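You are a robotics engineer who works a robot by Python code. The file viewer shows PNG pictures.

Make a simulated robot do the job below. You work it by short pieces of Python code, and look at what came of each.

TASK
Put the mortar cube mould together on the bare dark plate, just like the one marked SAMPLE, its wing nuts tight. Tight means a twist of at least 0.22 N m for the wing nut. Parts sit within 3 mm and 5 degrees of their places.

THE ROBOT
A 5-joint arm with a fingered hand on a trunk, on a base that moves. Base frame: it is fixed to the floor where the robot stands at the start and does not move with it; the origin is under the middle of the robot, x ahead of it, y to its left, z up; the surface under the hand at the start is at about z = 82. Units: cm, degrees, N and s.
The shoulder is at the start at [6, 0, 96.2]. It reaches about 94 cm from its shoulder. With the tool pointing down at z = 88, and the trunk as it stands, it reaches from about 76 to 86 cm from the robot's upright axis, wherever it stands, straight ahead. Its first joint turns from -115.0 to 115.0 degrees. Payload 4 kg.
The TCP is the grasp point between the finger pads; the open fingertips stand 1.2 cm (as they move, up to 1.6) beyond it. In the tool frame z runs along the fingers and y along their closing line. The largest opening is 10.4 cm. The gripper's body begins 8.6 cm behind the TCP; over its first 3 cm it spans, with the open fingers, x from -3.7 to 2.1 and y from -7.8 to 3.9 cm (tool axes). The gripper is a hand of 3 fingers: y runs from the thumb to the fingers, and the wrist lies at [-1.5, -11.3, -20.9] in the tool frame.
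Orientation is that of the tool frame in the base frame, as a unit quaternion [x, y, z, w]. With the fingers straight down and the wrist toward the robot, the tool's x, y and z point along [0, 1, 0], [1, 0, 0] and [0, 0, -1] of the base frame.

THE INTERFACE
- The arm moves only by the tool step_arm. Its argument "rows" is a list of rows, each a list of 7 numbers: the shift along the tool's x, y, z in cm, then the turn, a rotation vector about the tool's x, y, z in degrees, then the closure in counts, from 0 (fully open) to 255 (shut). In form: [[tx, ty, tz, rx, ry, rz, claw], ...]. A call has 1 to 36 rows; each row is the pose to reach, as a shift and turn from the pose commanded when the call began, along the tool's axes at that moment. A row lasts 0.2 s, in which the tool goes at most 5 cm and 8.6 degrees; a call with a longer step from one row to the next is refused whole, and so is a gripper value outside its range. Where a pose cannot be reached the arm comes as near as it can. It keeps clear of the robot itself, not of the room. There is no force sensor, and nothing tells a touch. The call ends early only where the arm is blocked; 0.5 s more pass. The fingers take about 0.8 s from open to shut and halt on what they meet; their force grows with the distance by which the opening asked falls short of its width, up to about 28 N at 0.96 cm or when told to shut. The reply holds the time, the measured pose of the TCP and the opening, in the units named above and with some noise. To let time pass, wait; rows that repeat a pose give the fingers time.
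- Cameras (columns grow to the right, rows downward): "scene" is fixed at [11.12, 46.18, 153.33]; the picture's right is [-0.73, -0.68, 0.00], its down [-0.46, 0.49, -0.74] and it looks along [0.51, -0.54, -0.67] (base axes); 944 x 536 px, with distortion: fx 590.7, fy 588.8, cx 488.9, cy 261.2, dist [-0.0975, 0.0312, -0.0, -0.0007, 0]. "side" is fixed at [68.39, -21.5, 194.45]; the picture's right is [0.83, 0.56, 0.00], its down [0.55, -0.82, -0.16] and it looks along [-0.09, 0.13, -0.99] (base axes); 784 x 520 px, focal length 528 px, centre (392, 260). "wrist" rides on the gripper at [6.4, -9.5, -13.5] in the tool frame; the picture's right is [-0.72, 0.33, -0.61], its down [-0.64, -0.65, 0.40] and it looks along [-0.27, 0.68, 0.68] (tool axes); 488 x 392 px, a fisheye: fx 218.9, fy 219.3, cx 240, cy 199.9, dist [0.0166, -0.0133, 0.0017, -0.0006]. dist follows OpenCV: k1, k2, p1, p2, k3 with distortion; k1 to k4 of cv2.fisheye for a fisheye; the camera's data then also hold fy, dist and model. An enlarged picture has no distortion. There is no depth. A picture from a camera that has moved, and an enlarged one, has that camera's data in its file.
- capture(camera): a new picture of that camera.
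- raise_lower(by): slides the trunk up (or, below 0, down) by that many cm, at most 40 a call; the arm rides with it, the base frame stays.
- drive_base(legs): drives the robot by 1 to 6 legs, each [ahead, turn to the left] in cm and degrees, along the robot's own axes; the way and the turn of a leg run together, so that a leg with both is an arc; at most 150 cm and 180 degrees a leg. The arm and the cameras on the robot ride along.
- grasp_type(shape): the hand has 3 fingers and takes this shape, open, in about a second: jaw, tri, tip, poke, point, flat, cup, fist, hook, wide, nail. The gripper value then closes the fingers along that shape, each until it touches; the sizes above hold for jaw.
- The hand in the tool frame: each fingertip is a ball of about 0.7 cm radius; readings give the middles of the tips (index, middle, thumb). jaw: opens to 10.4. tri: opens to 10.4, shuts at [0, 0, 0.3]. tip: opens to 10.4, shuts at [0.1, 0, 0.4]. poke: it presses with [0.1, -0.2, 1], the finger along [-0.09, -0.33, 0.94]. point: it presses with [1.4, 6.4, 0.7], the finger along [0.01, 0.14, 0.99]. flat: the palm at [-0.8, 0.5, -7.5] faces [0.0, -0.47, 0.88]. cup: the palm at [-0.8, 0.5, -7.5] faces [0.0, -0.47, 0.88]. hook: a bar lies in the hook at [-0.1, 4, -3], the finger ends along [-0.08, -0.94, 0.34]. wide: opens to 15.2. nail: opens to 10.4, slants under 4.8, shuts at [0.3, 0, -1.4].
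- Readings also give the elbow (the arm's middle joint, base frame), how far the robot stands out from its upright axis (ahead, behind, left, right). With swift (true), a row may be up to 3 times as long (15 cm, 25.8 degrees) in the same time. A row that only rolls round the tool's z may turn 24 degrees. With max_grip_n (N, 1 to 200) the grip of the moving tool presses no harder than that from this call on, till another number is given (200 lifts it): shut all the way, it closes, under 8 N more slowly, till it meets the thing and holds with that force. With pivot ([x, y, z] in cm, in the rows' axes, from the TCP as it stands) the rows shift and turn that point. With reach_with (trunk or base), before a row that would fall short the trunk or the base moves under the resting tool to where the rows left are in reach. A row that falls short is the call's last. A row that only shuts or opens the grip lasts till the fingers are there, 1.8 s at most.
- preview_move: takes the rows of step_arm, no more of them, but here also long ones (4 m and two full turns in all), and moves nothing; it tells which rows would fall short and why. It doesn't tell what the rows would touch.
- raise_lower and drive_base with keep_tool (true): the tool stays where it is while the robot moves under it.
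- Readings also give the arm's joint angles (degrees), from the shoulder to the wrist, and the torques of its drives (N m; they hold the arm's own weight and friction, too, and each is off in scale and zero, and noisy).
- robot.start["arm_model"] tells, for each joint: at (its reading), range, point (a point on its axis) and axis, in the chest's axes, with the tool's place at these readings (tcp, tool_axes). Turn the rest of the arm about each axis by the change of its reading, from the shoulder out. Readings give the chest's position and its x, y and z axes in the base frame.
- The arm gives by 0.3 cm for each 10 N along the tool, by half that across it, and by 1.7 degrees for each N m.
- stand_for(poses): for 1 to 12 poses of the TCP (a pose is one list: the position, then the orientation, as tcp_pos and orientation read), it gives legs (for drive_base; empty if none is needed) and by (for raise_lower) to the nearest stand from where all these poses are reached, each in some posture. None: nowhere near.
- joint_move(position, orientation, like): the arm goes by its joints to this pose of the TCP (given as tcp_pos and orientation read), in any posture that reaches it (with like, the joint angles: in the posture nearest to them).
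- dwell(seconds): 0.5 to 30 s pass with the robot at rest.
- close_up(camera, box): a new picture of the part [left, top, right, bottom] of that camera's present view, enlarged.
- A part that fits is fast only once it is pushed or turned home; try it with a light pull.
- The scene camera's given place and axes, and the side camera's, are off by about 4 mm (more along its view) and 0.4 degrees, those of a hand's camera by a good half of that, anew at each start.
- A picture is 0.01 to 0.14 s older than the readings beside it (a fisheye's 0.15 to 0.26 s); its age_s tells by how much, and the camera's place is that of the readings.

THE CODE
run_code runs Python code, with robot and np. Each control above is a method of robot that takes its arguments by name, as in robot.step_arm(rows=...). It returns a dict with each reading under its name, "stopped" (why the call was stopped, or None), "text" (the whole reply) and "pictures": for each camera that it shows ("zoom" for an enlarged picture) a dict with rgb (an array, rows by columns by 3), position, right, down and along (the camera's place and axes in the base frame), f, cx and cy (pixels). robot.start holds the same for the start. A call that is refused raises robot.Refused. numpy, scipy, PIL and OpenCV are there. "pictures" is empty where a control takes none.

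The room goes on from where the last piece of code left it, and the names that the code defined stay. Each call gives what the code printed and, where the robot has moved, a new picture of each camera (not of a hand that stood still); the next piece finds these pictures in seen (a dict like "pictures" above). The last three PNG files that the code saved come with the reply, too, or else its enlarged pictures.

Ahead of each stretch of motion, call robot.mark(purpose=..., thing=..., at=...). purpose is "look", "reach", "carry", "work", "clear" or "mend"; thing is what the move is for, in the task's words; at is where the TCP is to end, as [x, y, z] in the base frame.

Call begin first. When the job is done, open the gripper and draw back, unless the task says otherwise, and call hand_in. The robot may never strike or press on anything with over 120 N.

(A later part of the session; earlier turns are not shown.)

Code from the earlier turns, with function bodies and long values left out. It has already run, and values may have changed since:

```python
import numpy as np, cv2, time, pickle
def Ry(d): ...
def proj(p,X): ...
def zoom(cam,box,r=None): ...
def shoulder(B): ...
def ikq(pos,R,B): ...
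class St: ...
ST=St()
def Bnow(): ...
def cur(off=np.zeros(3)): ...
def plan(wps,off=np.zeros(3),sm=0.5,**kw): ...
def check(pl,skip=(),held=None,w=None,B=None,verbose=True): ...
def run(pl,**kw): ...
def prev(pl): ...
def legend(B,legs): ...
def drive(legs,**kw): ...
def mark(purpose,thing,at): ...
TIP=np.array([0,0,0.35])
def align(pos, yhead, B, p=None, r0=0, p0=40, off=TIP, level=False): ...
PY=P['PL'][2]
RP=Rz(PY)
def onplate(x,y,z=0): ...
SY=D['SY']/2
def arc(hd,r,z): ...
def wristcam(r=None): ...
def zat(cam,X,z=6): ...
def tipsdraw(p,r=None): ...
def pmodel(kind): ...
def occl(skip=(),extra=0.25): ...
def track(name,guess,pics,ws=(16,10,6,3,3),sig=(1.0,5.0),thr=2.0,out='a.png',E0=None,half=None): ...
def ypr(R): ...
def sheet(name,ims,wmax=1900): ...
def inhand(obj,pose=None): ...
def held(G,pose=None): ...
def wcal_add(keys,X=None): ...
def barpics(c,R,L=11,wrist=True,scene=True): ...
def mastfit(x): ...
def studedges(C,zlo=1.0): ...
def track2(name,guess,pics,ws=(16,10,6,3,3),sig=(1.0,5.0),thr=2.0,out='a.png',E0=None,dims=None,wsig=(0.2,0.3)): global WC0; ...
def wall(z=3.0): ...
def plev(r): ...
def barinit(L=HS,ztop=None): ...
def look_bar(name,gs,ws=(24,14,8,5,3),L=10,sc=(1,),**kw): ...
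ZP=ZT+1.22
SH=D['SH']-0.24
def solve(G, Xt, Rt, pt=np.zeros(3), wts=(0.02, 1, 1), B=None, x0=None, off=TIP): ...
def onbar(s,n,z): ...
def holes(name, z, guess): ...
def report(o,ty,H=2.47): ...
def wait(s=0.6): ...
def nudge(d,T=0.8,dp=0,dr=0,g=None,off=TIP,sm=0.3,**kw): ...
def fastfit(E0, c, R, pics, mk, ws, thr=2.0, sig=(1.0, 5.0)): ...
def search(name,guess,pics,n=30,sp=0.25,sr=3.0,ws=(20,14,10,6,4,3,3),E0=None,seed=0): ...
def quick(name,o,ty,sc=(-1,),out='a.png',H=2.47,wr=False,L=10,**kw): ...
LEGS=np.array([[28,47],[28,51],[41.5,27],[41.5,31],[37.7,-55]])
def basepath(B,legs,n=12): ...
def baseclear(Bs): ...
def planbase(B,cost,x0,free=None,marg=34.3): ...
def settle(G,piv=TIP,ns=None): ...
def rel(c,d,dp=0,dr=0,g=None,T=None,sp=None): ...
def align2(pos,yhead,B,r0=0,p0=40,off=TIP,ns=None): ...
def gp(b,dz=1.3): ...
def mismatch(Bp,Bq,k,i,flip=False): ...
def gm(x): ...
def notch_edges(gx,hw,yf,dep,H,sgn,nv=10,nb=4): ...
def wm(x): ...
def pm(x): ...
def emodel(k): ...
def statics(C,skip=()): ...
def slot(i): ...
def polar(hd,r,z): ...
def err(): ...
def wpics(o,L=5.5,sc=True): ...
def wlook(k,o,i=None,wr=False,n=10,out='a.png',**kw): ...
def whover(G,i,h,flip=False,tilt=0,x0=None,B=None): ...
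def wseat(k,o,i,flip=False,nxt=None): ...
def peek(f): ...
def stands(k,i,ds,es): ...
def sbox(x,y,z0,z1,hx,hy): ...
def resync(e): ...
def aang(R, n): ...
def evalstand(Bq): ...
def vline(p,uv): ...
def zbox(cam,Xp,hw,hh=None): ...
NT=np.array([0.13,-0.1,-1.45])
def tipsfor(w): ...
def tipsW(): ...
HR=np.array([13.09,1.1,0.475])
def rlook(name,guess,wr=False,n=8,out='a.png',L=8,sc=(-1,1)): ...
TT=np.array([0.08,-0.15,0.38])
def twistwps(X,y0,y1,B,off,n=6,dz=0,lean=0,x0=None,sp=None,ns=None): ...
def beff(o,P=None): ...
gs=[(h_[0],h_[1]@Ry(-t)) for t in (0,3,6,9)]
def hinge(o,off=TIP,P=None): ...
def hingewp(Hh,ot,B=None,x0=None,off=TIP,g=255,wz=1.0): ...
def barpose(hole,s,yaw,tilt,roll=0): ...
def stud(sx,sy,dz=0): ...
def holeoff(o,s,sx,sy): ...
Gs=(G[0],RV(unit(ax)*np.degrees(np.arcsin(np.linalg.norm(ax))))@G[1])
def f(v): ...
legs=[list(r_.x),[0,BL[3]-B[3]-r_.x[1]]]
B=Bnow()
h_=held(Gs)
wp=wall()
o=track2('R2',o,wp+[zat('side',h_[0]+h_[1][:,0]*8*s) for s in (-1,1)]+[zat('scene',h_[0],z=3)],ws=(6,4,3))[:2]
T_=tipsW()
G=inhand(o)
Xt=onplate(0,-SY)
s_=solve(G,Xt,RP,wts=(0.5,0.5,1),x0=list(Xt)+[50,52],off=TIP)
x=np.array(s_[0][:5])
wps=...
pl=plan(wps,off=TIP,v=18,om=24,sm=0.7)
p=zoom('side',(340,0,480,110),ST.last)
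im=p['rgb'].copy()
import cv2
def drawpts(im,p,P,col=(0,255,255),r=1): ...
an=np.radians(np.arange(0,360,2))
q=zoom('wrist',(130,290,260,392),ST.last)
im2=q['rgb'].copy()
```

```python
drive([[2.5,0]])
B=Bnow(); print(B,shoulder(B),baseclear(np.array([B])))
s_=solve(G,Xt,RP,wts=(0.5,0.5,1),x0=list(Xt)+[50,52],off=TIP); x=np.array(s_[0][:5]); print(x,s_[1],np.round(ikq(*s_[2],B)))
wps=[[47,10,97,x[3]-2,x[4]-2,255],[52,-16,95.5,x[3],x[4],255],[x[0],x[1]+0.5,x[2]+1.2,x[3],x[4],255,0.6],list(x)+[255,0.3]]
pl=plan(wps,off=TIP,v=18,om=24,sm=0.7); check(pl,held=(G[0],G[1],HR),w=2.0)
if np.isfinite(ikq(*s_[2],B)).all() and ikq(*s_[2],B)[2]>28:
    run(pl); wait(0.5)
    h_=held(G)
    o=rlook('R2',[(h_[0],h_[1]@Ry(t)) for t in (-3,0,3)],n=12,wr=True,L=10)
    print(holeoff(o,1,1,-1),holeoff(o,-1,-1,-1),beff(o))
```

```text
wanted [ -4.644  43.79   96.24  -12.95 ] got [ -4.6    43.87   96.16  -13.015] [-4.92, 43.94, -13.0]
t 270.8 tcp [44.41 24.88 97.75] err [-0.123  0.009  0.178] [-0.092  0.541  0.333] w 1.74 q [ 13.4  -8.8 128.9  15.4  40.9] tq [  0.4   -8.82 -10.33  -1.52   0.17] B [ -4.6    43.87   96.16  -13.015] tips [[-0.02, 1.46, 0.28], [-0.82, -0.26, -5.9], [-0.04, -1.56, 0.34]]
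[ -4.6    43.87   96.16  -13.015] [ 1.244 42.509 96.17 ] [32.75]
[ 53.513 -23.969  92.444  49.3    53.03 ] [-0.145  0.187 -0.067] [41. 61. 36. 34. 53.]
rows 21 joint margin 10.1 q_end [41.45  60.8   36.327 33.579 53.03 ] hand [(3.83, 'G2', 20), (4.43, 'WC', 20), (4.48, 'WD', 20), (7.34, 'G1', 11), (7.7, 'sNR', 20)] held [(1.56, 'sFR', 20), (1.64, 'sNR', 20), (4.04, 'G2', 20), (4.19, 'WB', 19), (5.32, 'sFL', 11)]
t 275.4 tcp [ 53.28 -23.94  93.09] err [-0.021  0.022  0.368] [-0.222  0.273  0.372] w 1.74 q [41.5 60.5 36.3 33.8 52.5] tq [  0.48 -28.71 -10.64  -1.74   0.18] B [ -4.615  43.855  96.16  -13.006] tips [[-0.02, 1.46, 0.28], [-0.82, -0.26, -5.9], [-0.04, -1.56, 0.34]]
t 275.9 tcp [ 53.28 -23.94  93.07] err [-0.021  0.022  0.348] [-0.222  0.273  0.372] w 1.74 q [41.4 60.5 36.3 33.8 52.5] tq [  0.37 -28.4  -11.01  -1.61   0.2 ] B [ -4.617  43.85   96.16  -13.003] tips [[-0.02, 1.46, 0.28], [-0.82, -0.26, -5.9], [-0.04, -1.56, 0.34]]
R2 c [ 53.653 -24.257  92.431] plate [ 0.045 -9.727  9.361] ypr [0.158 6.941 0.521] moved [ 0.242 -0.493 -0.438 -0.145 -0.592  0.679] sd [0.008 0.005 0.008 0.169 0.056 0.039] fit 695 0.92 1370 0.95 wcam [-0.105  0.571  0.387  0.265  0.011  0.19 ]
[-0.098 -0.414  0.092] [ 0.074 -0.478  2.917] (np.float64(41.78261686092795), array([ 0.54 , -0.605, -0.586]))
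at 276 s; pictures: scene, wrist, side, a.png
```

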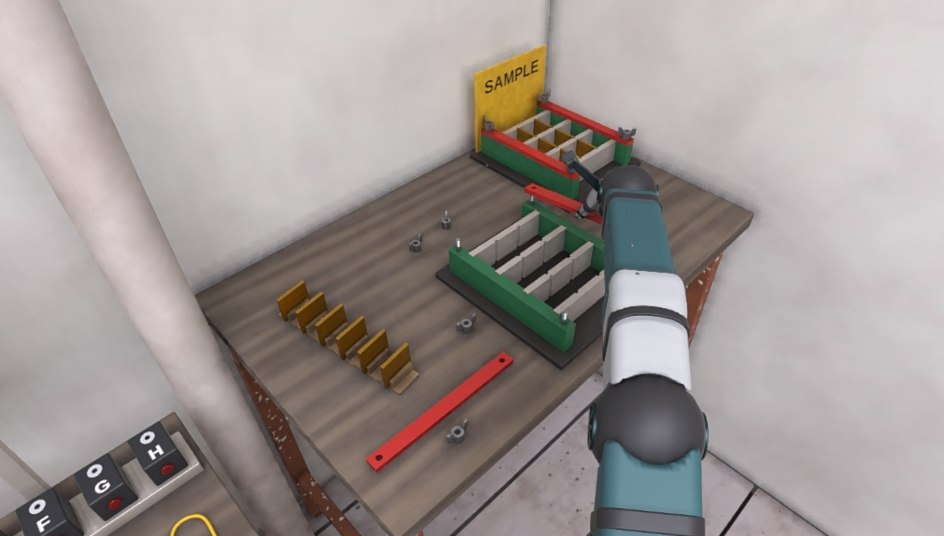

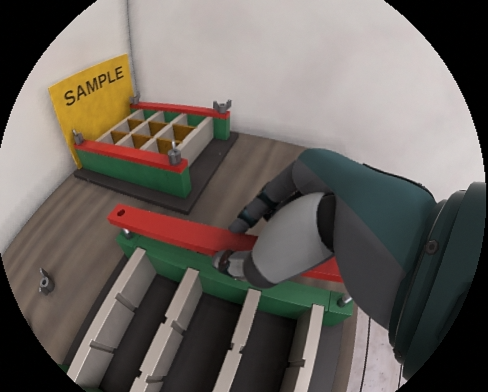

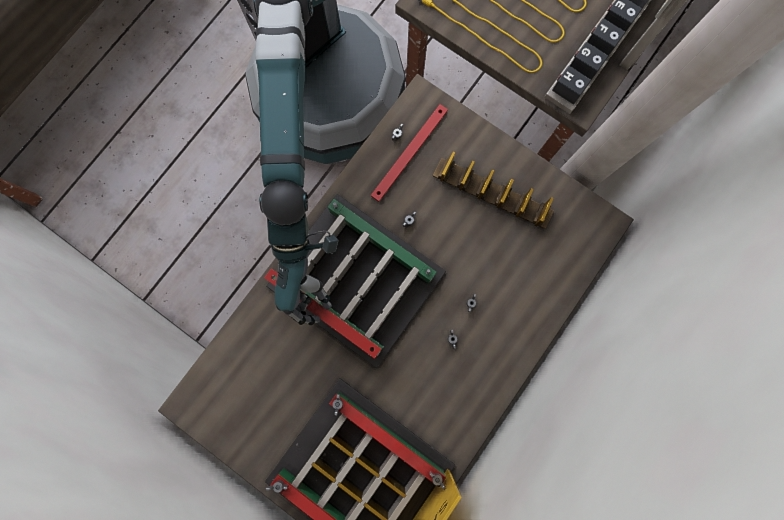

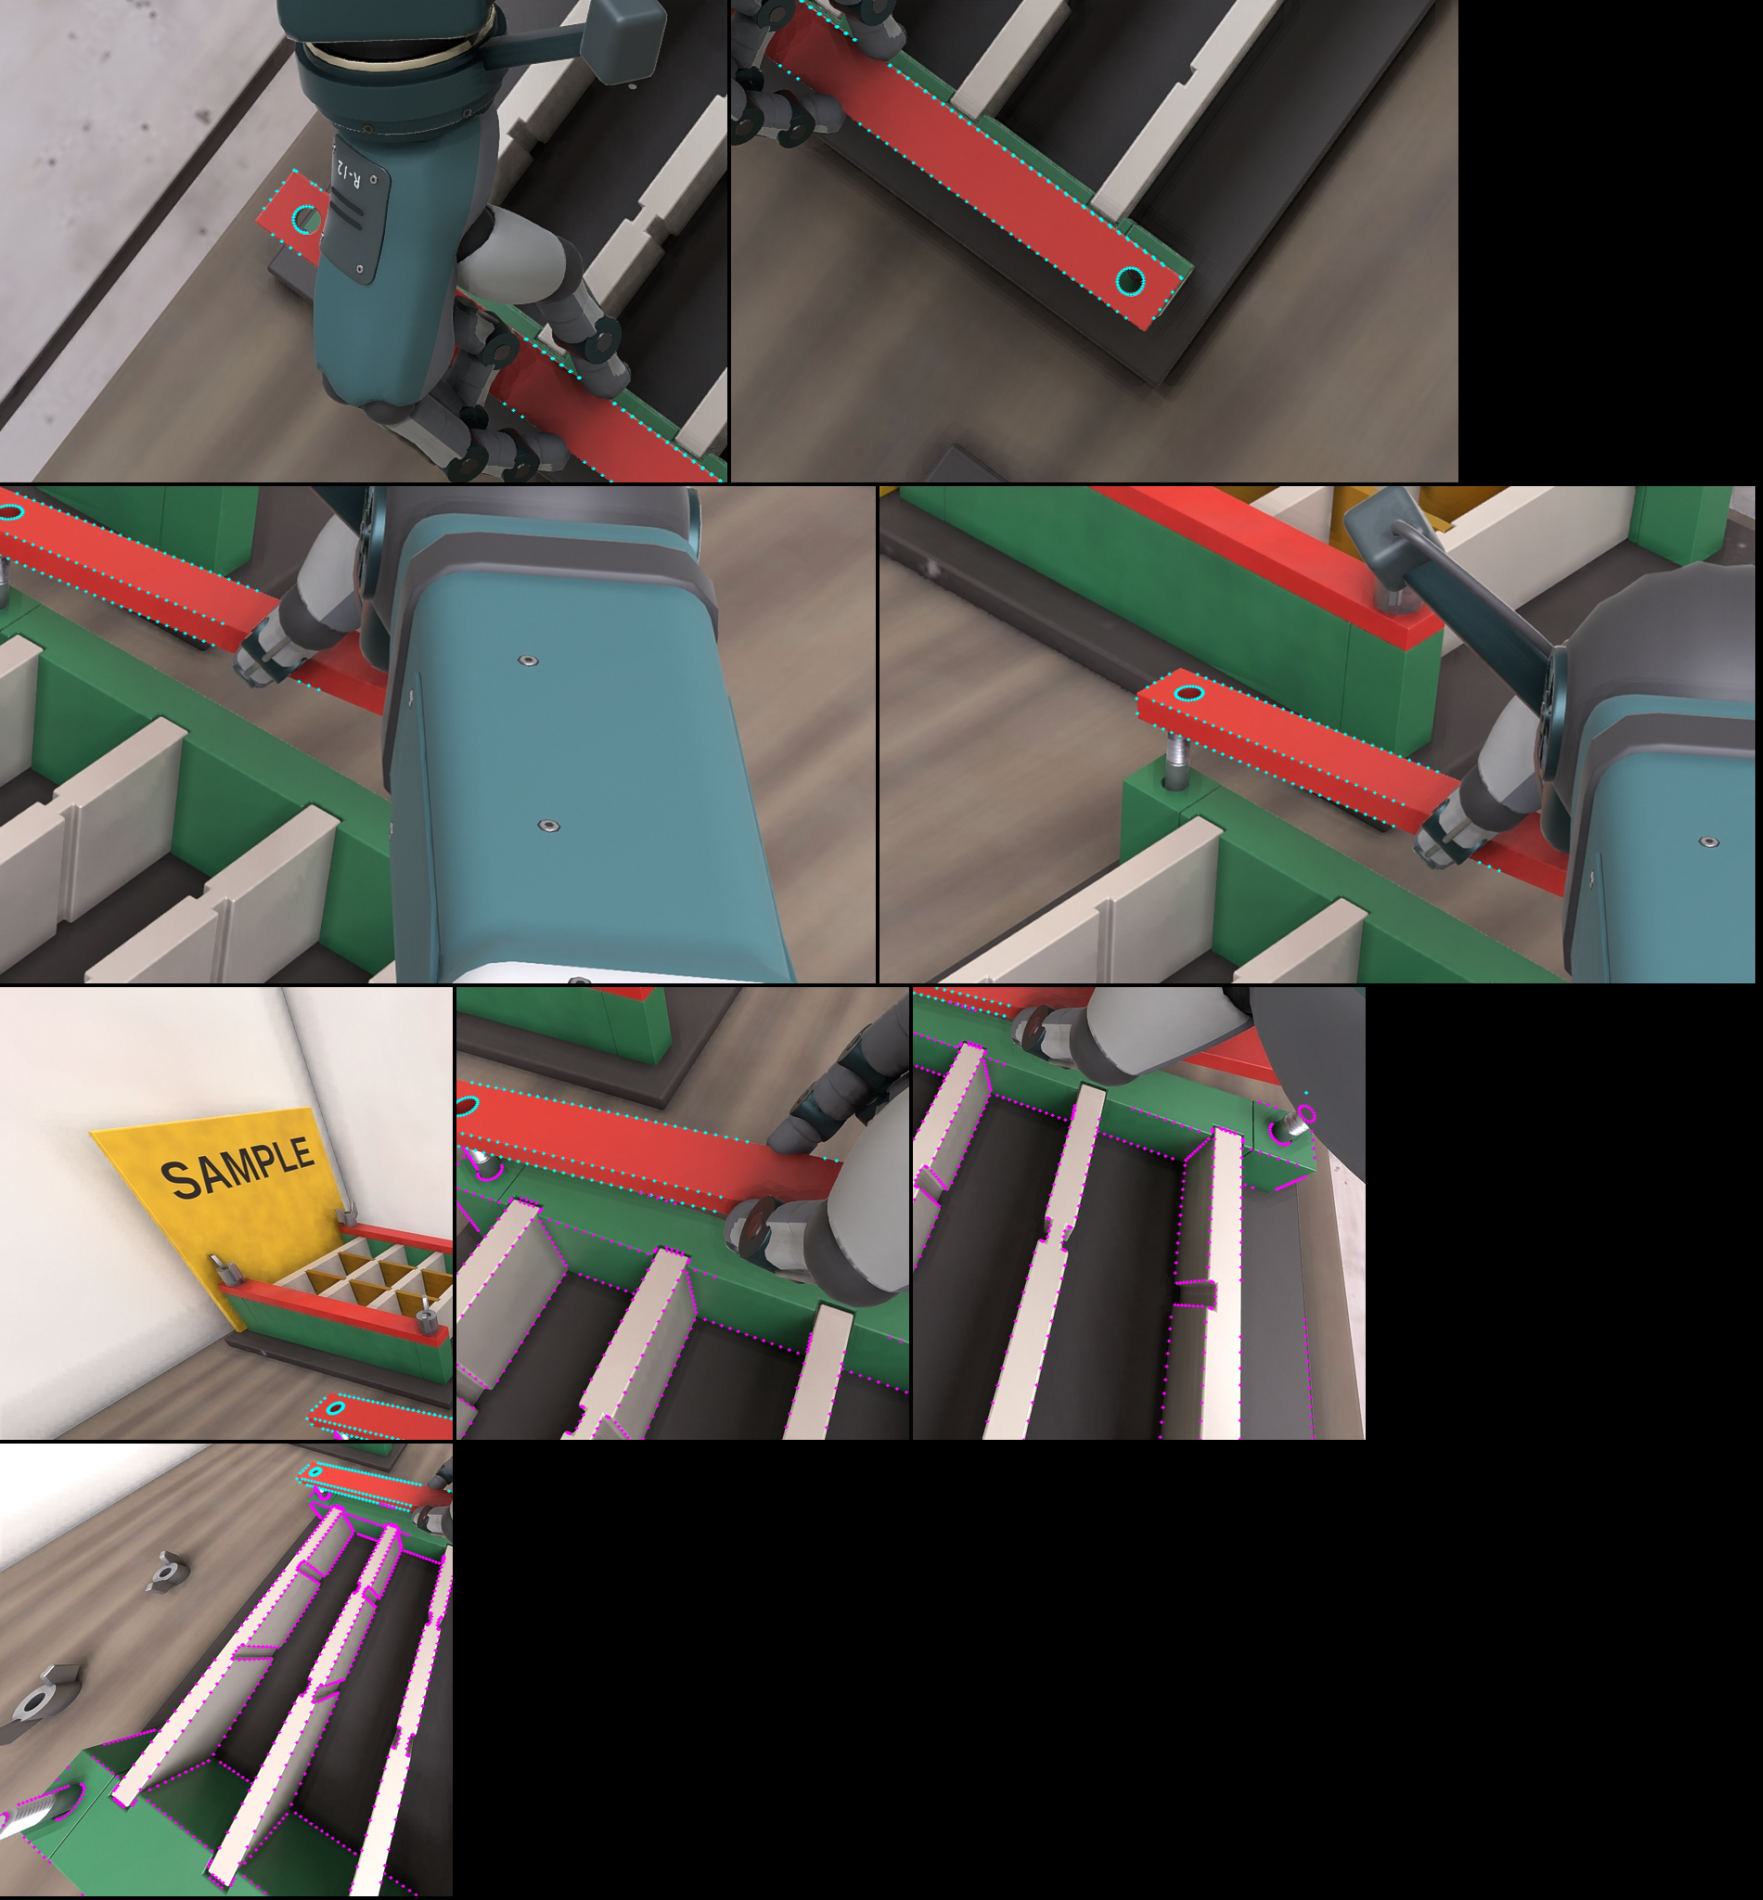

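```python
import inspect
print(o)
print(cur(TIP))
print(ST.last['text'][:1500])
print(TIP, TT, NT)
```

```text
(array([ 53.653, -24.257,  92.431]), array([[ 0.992,  0.039,  0.12 ],
       [-0.038,  0.999, -0.014],
       [-0.121,  0.009,  0.993]]))
[ 53.513 -23.969  92.444  49.3    53.043]
time_s: 275.9
tcp_pos: [53.28, -23.94, 93.07]
orientation: [0.948, -0.035, 0.318, -0.001]
grip_width: 1.74
shape: tip
fingertips: [[-0.02, 1.46, 0.28], [-0.82, -0.26, -5.9], [-0.04, -1.56, 0.34]]
joint angles: [41.4, 60.5, 0.0, 36.3, 0.0, 33.8, 52.5]
joint torques: [0.37, -28.4, 0.13, -11.01, 0.02, -1.61, 0.2]
elbow: [19.59, 16.93, 109.73]
trunk travel left (down, up): [-47.5, 51.5]
robot x, y, heading: [-4.92, 43.94, -13.0]
stands out: [73.2, 28.6, 32.6, 58.4]
chest position: [-4.62, 43.84, 96.16]
chest axes: [[0.9744, -0.2249, -0.0004], [0.2249, 0.9744, 0.0004], [0.0003, -0.0005, 1.0]]
[0.   0.   0.35] [ 0.08 -0.15  0.38] [ 0.13 -0.1  -1.45]
at 276 s; pictures: none, as the robot has not moved
```

```python
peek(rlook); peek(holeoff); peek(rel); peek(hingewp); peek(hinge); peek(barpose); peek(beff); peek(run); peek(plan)
o2=rlook('R',o,wr=True)
print(o2)
```

```text
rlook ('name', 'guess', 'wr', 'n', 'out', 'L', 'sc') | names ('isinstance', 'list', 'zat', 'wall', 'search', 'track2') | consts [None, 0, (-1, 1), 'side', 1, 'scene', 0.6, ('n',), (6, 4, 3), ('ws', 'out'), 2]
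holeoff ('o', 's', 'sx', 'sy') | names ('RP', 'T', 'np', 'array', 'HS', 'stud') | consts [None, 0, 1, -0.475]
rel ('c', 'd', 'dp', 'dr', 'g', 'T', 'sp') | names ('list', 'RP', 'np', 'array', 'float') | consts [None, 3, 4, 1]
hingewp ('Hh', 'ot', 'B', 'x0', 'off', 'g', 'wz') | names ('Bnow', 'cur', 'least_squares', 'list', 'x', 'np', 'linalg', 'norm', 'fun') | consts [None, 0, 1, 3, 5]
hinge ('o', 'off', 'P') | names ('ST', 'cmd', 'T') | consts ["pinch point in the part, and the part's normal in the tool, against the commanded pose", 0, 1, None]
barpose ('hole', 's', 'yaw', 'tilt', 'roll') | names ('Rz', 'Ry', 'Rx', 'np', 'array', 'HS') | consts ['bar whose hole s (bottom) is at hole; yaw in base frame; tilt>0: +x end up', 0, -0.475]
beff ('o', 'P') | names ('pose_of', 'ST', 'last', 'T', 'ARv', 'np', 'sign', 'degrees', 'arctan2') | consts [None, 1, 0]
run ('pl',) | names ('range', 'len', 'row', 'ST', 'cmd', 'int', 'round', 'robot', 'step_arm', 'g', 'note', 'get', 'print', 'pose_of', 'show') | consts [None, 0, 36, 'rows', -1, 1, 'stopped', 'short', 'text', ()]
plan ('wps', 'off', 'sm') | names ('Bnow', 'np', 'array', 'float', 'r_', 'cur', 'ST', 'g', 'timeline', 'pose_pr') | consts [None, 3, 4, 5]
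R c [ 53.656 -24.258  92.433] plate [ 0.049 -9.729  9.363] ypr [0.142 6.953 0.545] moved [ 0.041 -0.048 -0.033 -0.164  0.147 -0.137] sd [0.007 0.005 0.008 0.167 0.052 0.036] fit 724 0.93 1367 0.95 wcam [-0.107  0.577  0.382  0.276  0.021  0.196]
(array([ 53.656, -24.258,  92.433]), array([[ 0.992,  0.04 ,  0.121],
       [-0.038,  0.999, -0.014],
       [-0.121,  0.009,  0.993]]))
at 276 s; pictures: a.png
```

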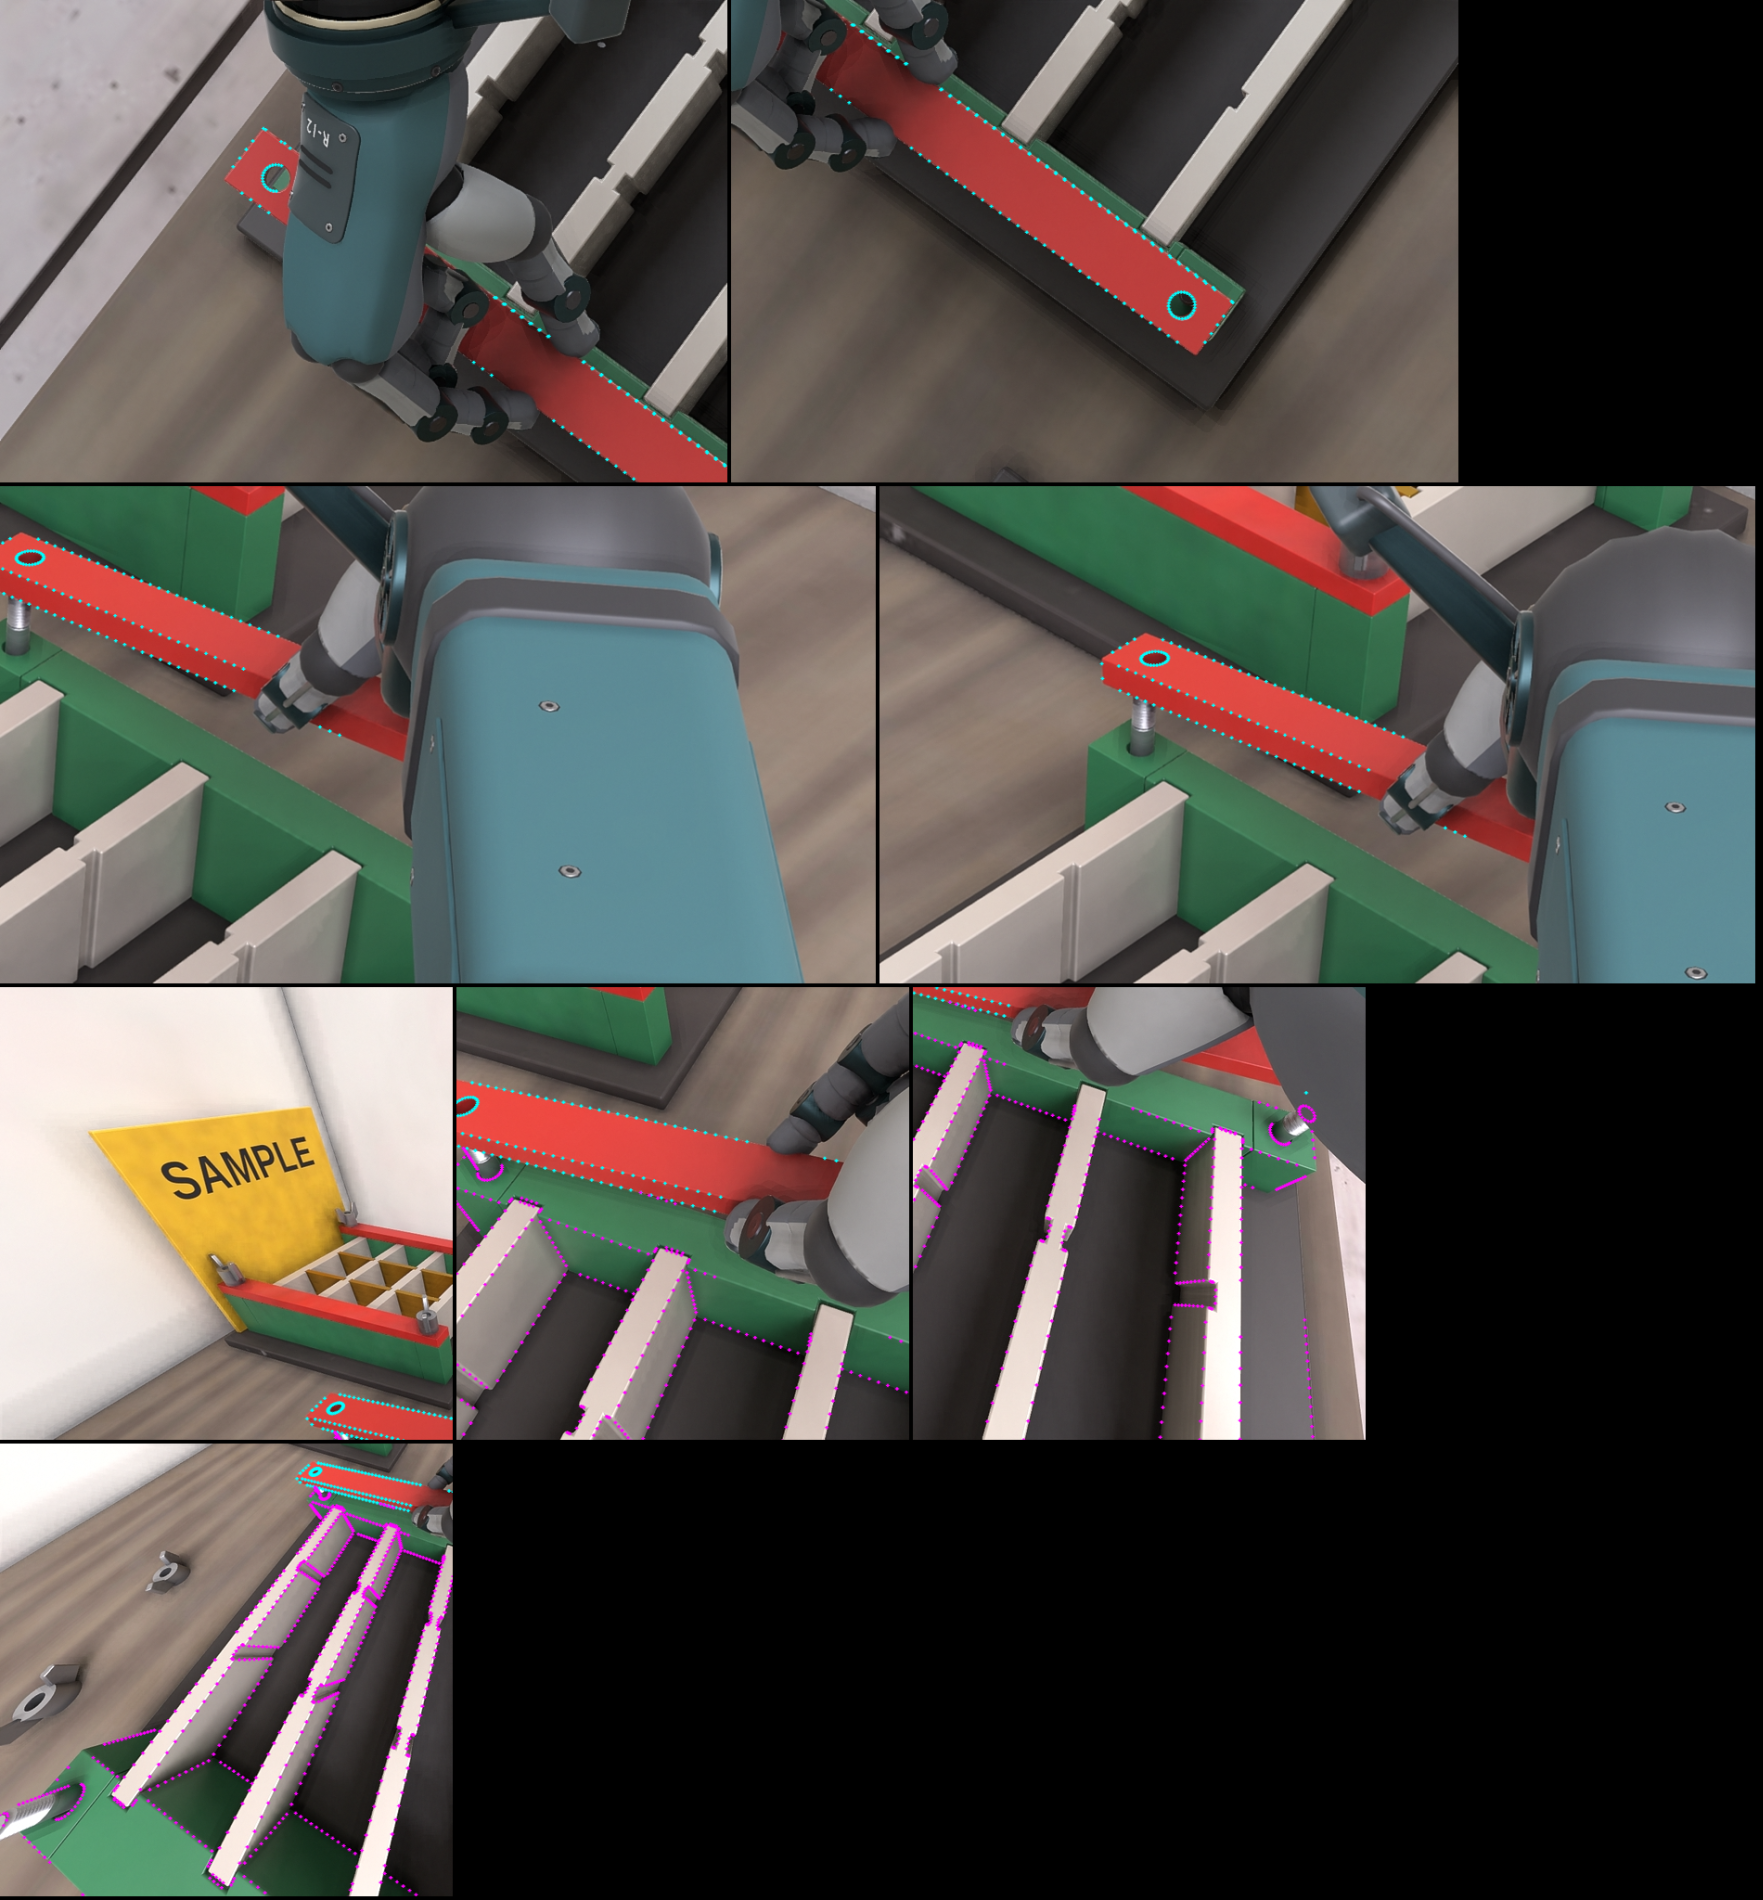

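```python
o=o2
print(holeoff(o,1,1,-1),holeoff(o,-1,-1,-1))
c=cur(TIP)
mark('carry','red clamp bar onto the right studs',[53.6,-23.5,92.3])
pl=plan([rel(c,(0.06,0.45,0.0),T=0.8), rel(c,(0.06,0.45,-0.25),T=0.6)],off=TIP)
print(len(pl))
run(pl)
wait(0.5)
o=rlook('R',[o,(o[0]+RP@np.array([0.06,0.45,-0.25]),o[1])],wr=False)
print(holeoff(o,1,1,-1),holeoff(o,-1,-1,-1))
print(ST.last['text'][:600])
```

```text
[-0.095 -0.419  0.091] [ 0.077 -0.477  2.921]
10
t 278.1 tcp [ 53.26 -23.38  92.81] err [-0.119  0.136  0.338] [-0.157  0.24   0.285] w 1.74 q [41.2 59.1 39.5 32.  52.6] tq [  0.62 -27.93 -10.99  -1.64   0.19] B [ -4.618  43.848  96.16  -13.001] tips [[-0.02, 1.46, 0.28], [-0.82, -0.26, -5.9], [-0.04, -1.56, 0.34]]
t 278.6 tcp [ 53.26 -23.36  92.8 ] err [-0.119  0.156  0.328] [-0.157  0.24   0.285] w 1.72 q [41.2 59.1 39.5 32.1 52.6] tq [  0.32 -28.19 -10.97  -1.67   0.2 ] B [ -4.618  43.846  96.16  -13.   ] tips [[-0.02, 1.46, 0.28], [-0.82, -0.26, -5.9], [-0.04, -1.56, 0.34]]
R c [ 53.783 -23.705  92.112] plate [ 0.152 -9.171  9.042] ypr [-0.813  9.434  1.376] moved [-0.    -0.001 -0.001  0.004 -0.001 -0.   ] sd [0.008 0.005 0.008 0.185 0.056 0.044] fit 398 0.9 12 1.0 wcam [-0.067  0.526  0.384  0.205 -0.06   0.221]
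[-0.085 -0.045 -0.727] [0.234 0.282 3.105]
time_s: 278.6
tcp_pos: [53.26, -23.36, 92.8]
orientation: [0.947, -0.034, 0.318, -0.002]
grip_width: 1.72
shape: tip
fingertips: [[-0.02, 1.46, 0.28], [-0.82, -0.26, -5.9], [-0.04, -1.56, 0.34]]
joint angles: [41.2, 59.1, 0.0, 39.5, 0.0, 32.1, 52.6]
joint torques: [0.32, -28.19, 0.22, -10.97, 0.04, -1.67, 0.2]
elbow: [19.48, 17.42, 110.52]
trunk travel left (down, up): [-47.5, 51.5]
robot x, y, heading: [-4.92, 43.94, -13.0]
stands out: [73.2, 28.6, 32.6, 57.9]
chest position: [-4.62, 43.84, 96.16]
chest axes: [[0.9744, -0.2249, -0.0004], [0.2249, 0.9744, 0.0004], [0.0003, -0.0005, 1.0]]
at 279 s; pictures: scene, wrist, side, a.png
```

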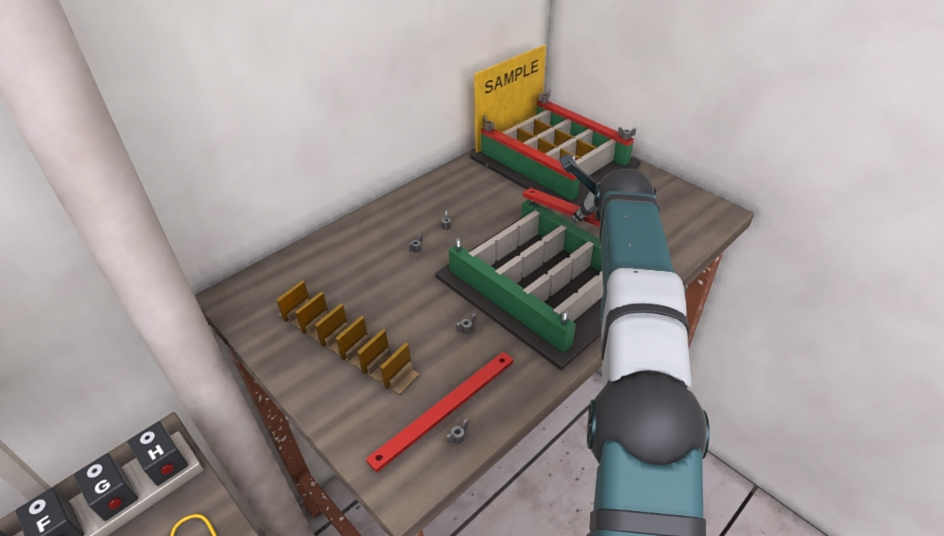

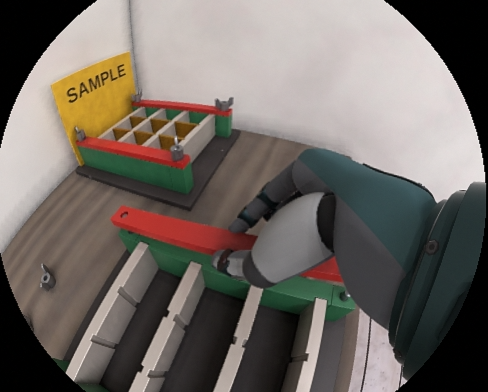

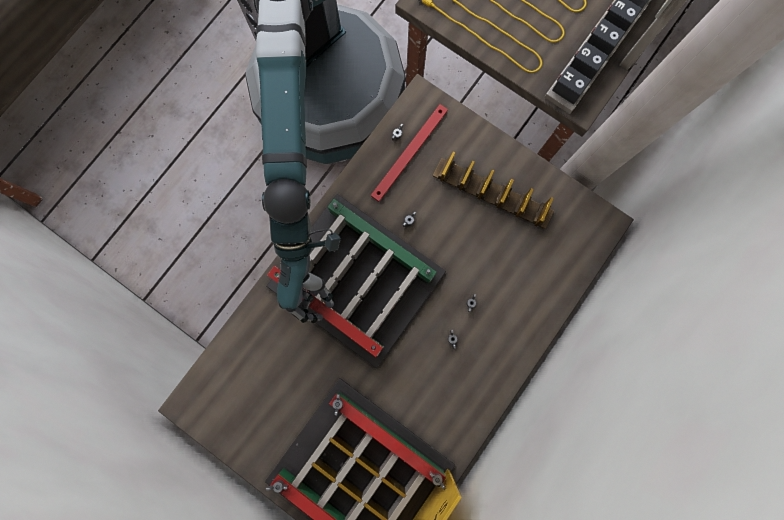

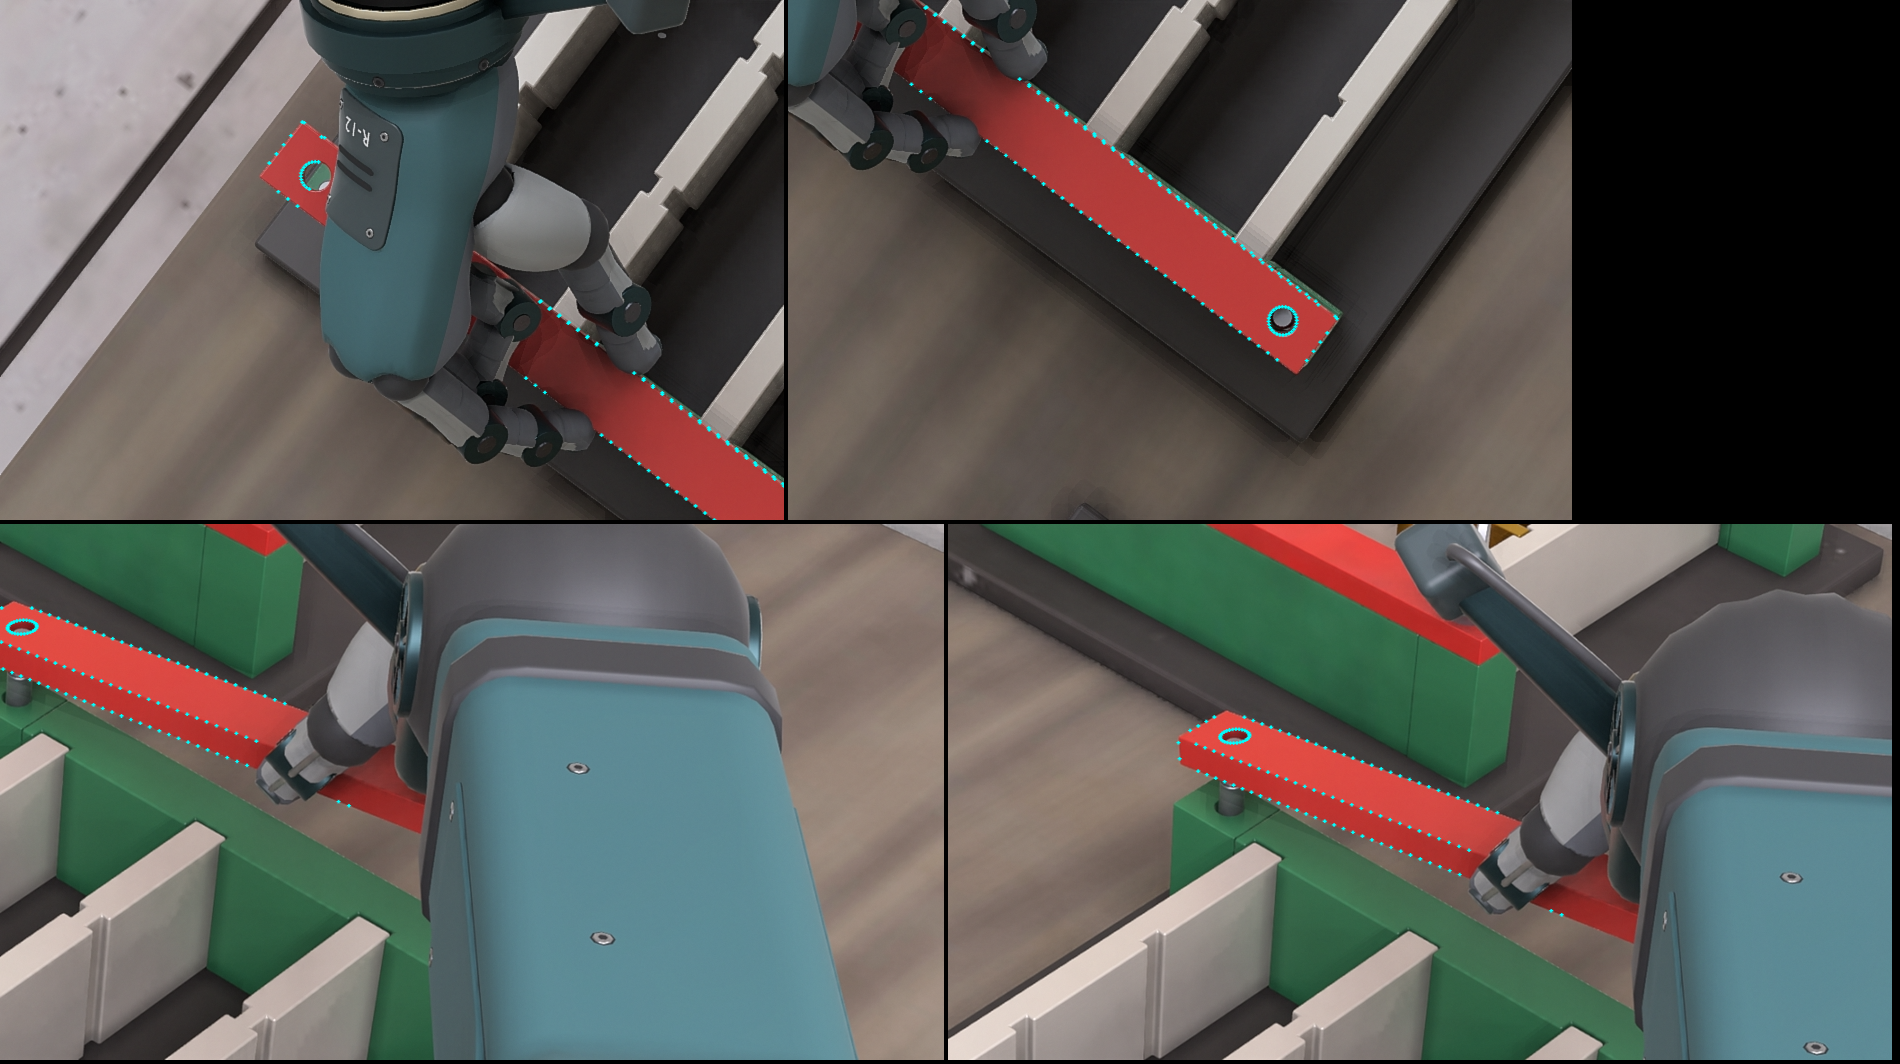

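```python
c=cur(TIP)
pl=plan([rel(c,(-0.08,-0.13,-1.25),T=1.2)],off=TIP)
run(pl)
wait(0.5)
g1=barpose(stud(1,-1,-2.0),1,PY,-8); g2=barpose(stud(1,-1,-0.8),1,PY,-3.5); g3=barpose(stud(1,-1,-1.4),1,PY,-6)
print(g1[0],g1[1][:,0],o[1][:,0])
o=rlook('R',[g1,g2,g3],wr=False)
print(holeoff(o,1,1,-1),holeoff(o,-1,-1,-1))
```

```text
t 280.6 tcp [ 53.24 -23.43  91.44] err [-0.054  0.212  0.218] [-0.19   0.386  0.494] w 1.68 q [41.3 59.5 40.8 30.4 52.6] tq [ -0.27 -28.63 -10.9   -1.88   0.22] B [ -4.62   43.845  96.16  -13.   ] tips [[-0.02, 1.46, 0.28], [-0.82, -0.26, -5.9], [-0.04, -1.56, 0.34]]
t 281.1 tcp [ 53.24 -23.44  91.49] err [-0.054  0.202  0.268] [-0.157  0.241  0.382] w 1.68 q [41.3 59.5 40.8 30.4 52.6] tq [ -0.57 -27.89 -11.17  -1.75   0.21] B [ -4.621  43.844  96.16  -12.999] tips [[-0.02, 1.46, 0.28], [-0.82, -0.26, -5.9], [-0.04, -1.56, 0.34]]
[ 53.806 -23.812  90.552] [ 0.989 -0.041 -0.139] [ 0.985 -0.054 -0.164]
R c [ 53.679 -23.801  90.917] plate [ 0.052 -9.271  7.847] ypr [-0.239  3.823  0.811] moved [ 0.     0.001  0.001 -0.016  0.012 -0.018] sd [0.008 0.005 0.008 0.195 0.057 0.037] fit 411 0.95 12 1.0 wcam [-0.067  0.526  0.384  0.205 -0.06   0.221]
[-0.005 -0.036 -0.791] [0.047 0.061 0.767]
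at 281 s; pictures: scene, wrist, side, a.png
```

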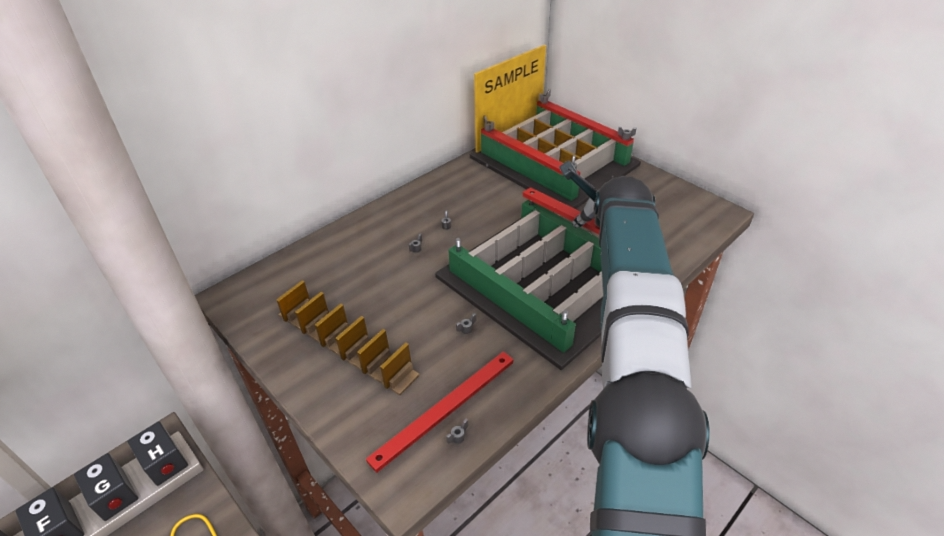

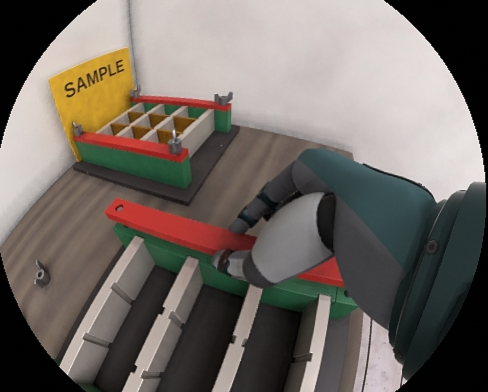

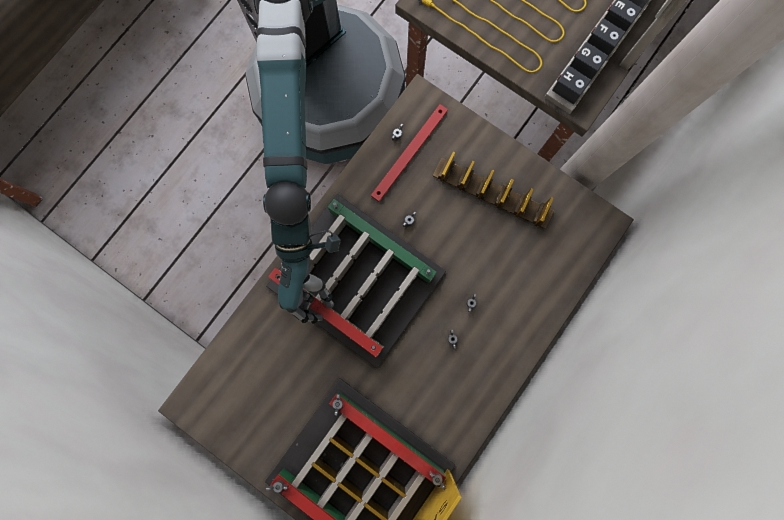

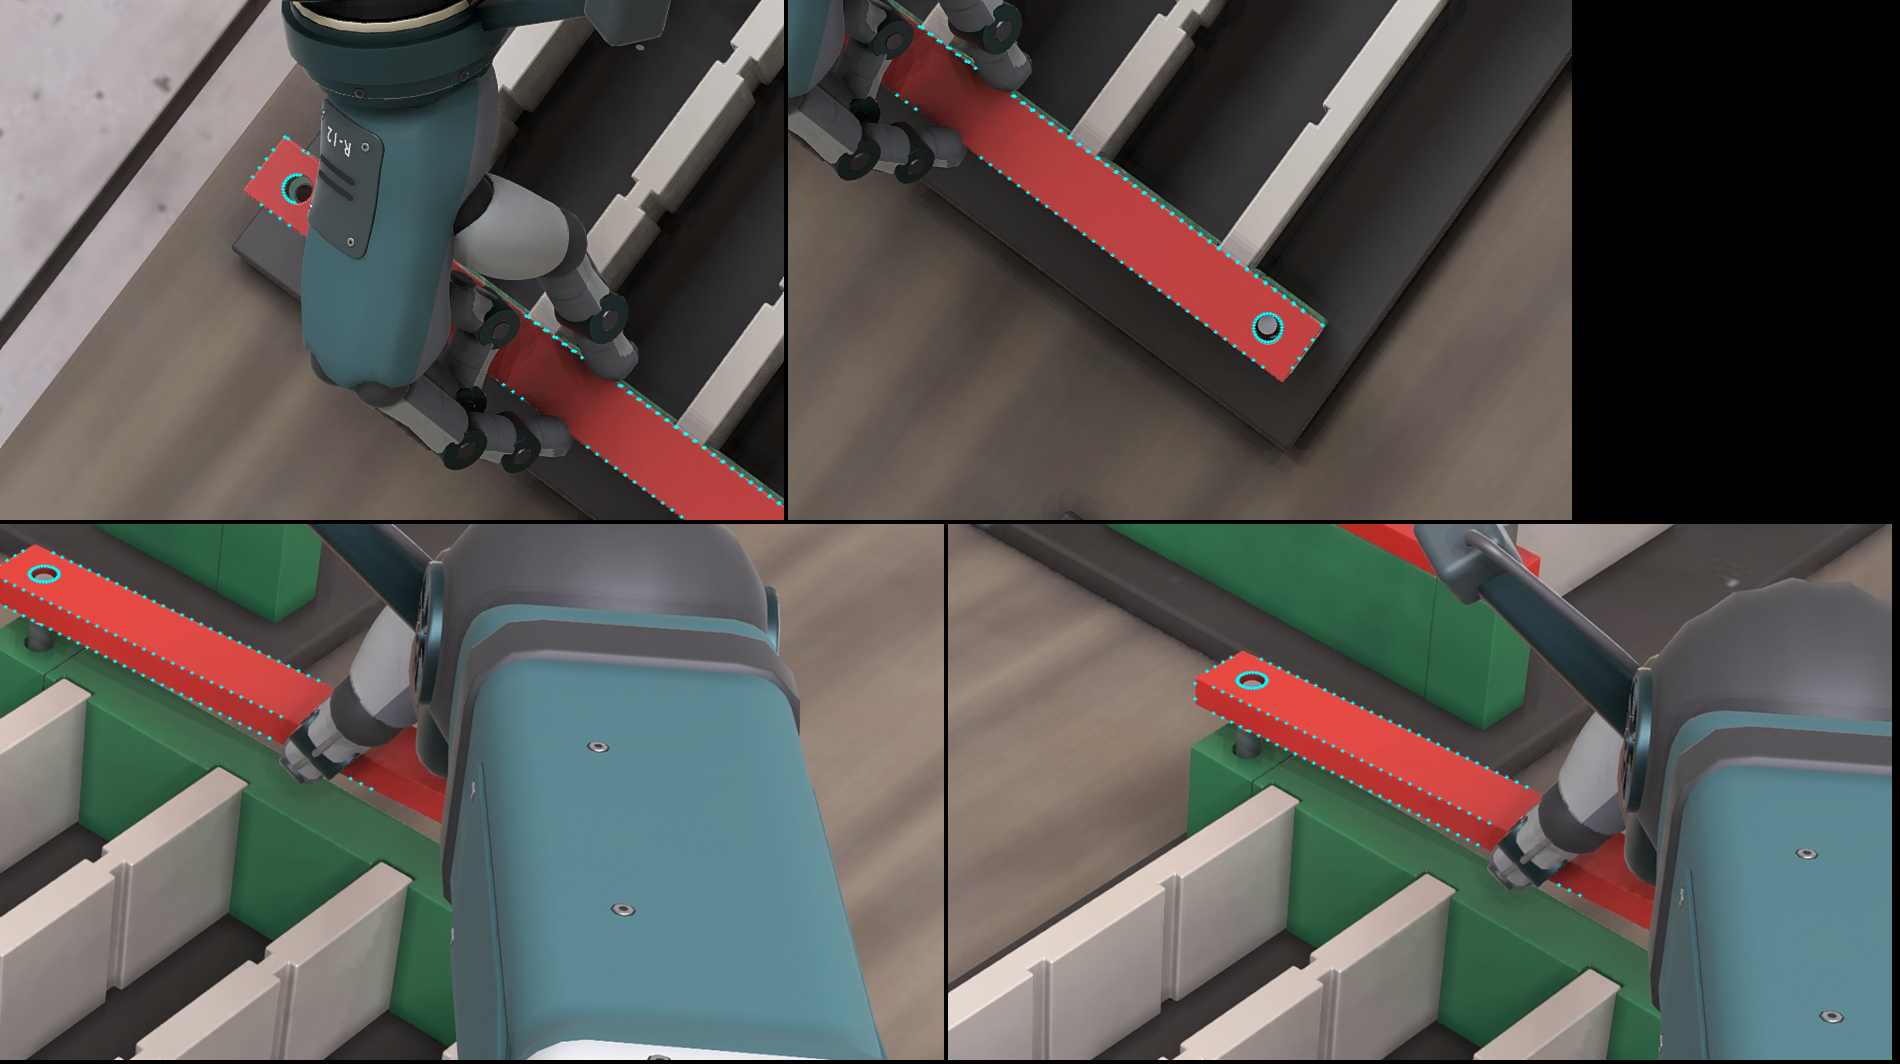

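```python
c=cur(TIP)
pl=plan([rel(c,(-0.03,-0.025,-0.35),T=0.4),rel(c,(-0.04,-0.03,-1.1),T=0.8)],off=TIP)
run(pl)
wait(0.4)
gs=[barpose(stud(1,-1,z),1,PY,t) for z,t in [(-1.1,0),(-0.85,1.5),(-1.8,-3.5),(-2.2,-5.5)]]
o=rlook('R',gs,wr=False)
print(holeoff(o,1,1,-1),holeoff(o,-1,-1,-1))
print(tipsW())
```

```text
t 283.6 tcp [ 53.37 -23.5   90.44] err [0.117 0.17  0.318] [-0.303  0.247  0.486] w 1.72 q [41.4 60.1 41.4 29.2 52.5] tq [  2.14 -27.16 -10.43  -1.59   0.13] B [ -4.621  43.848  96.16  -12.996] tips [[-0.02, 1.46, 0.28], [-0.82, -0.26, -5.9], [0.04, -1.63, 0.28]]
Traceback (most recent call last):
  File "code133", line 4, in <module>
    wait(0.4)
    ~~~~^^^^^
  File "code37", line 3, in wait
    r=robot.dwell(seconds=s); note(r); show(); return r
Refused: 0.4 is not a number from 0.5 to 30
at 284 s; pictures: scene, wrist, side
```

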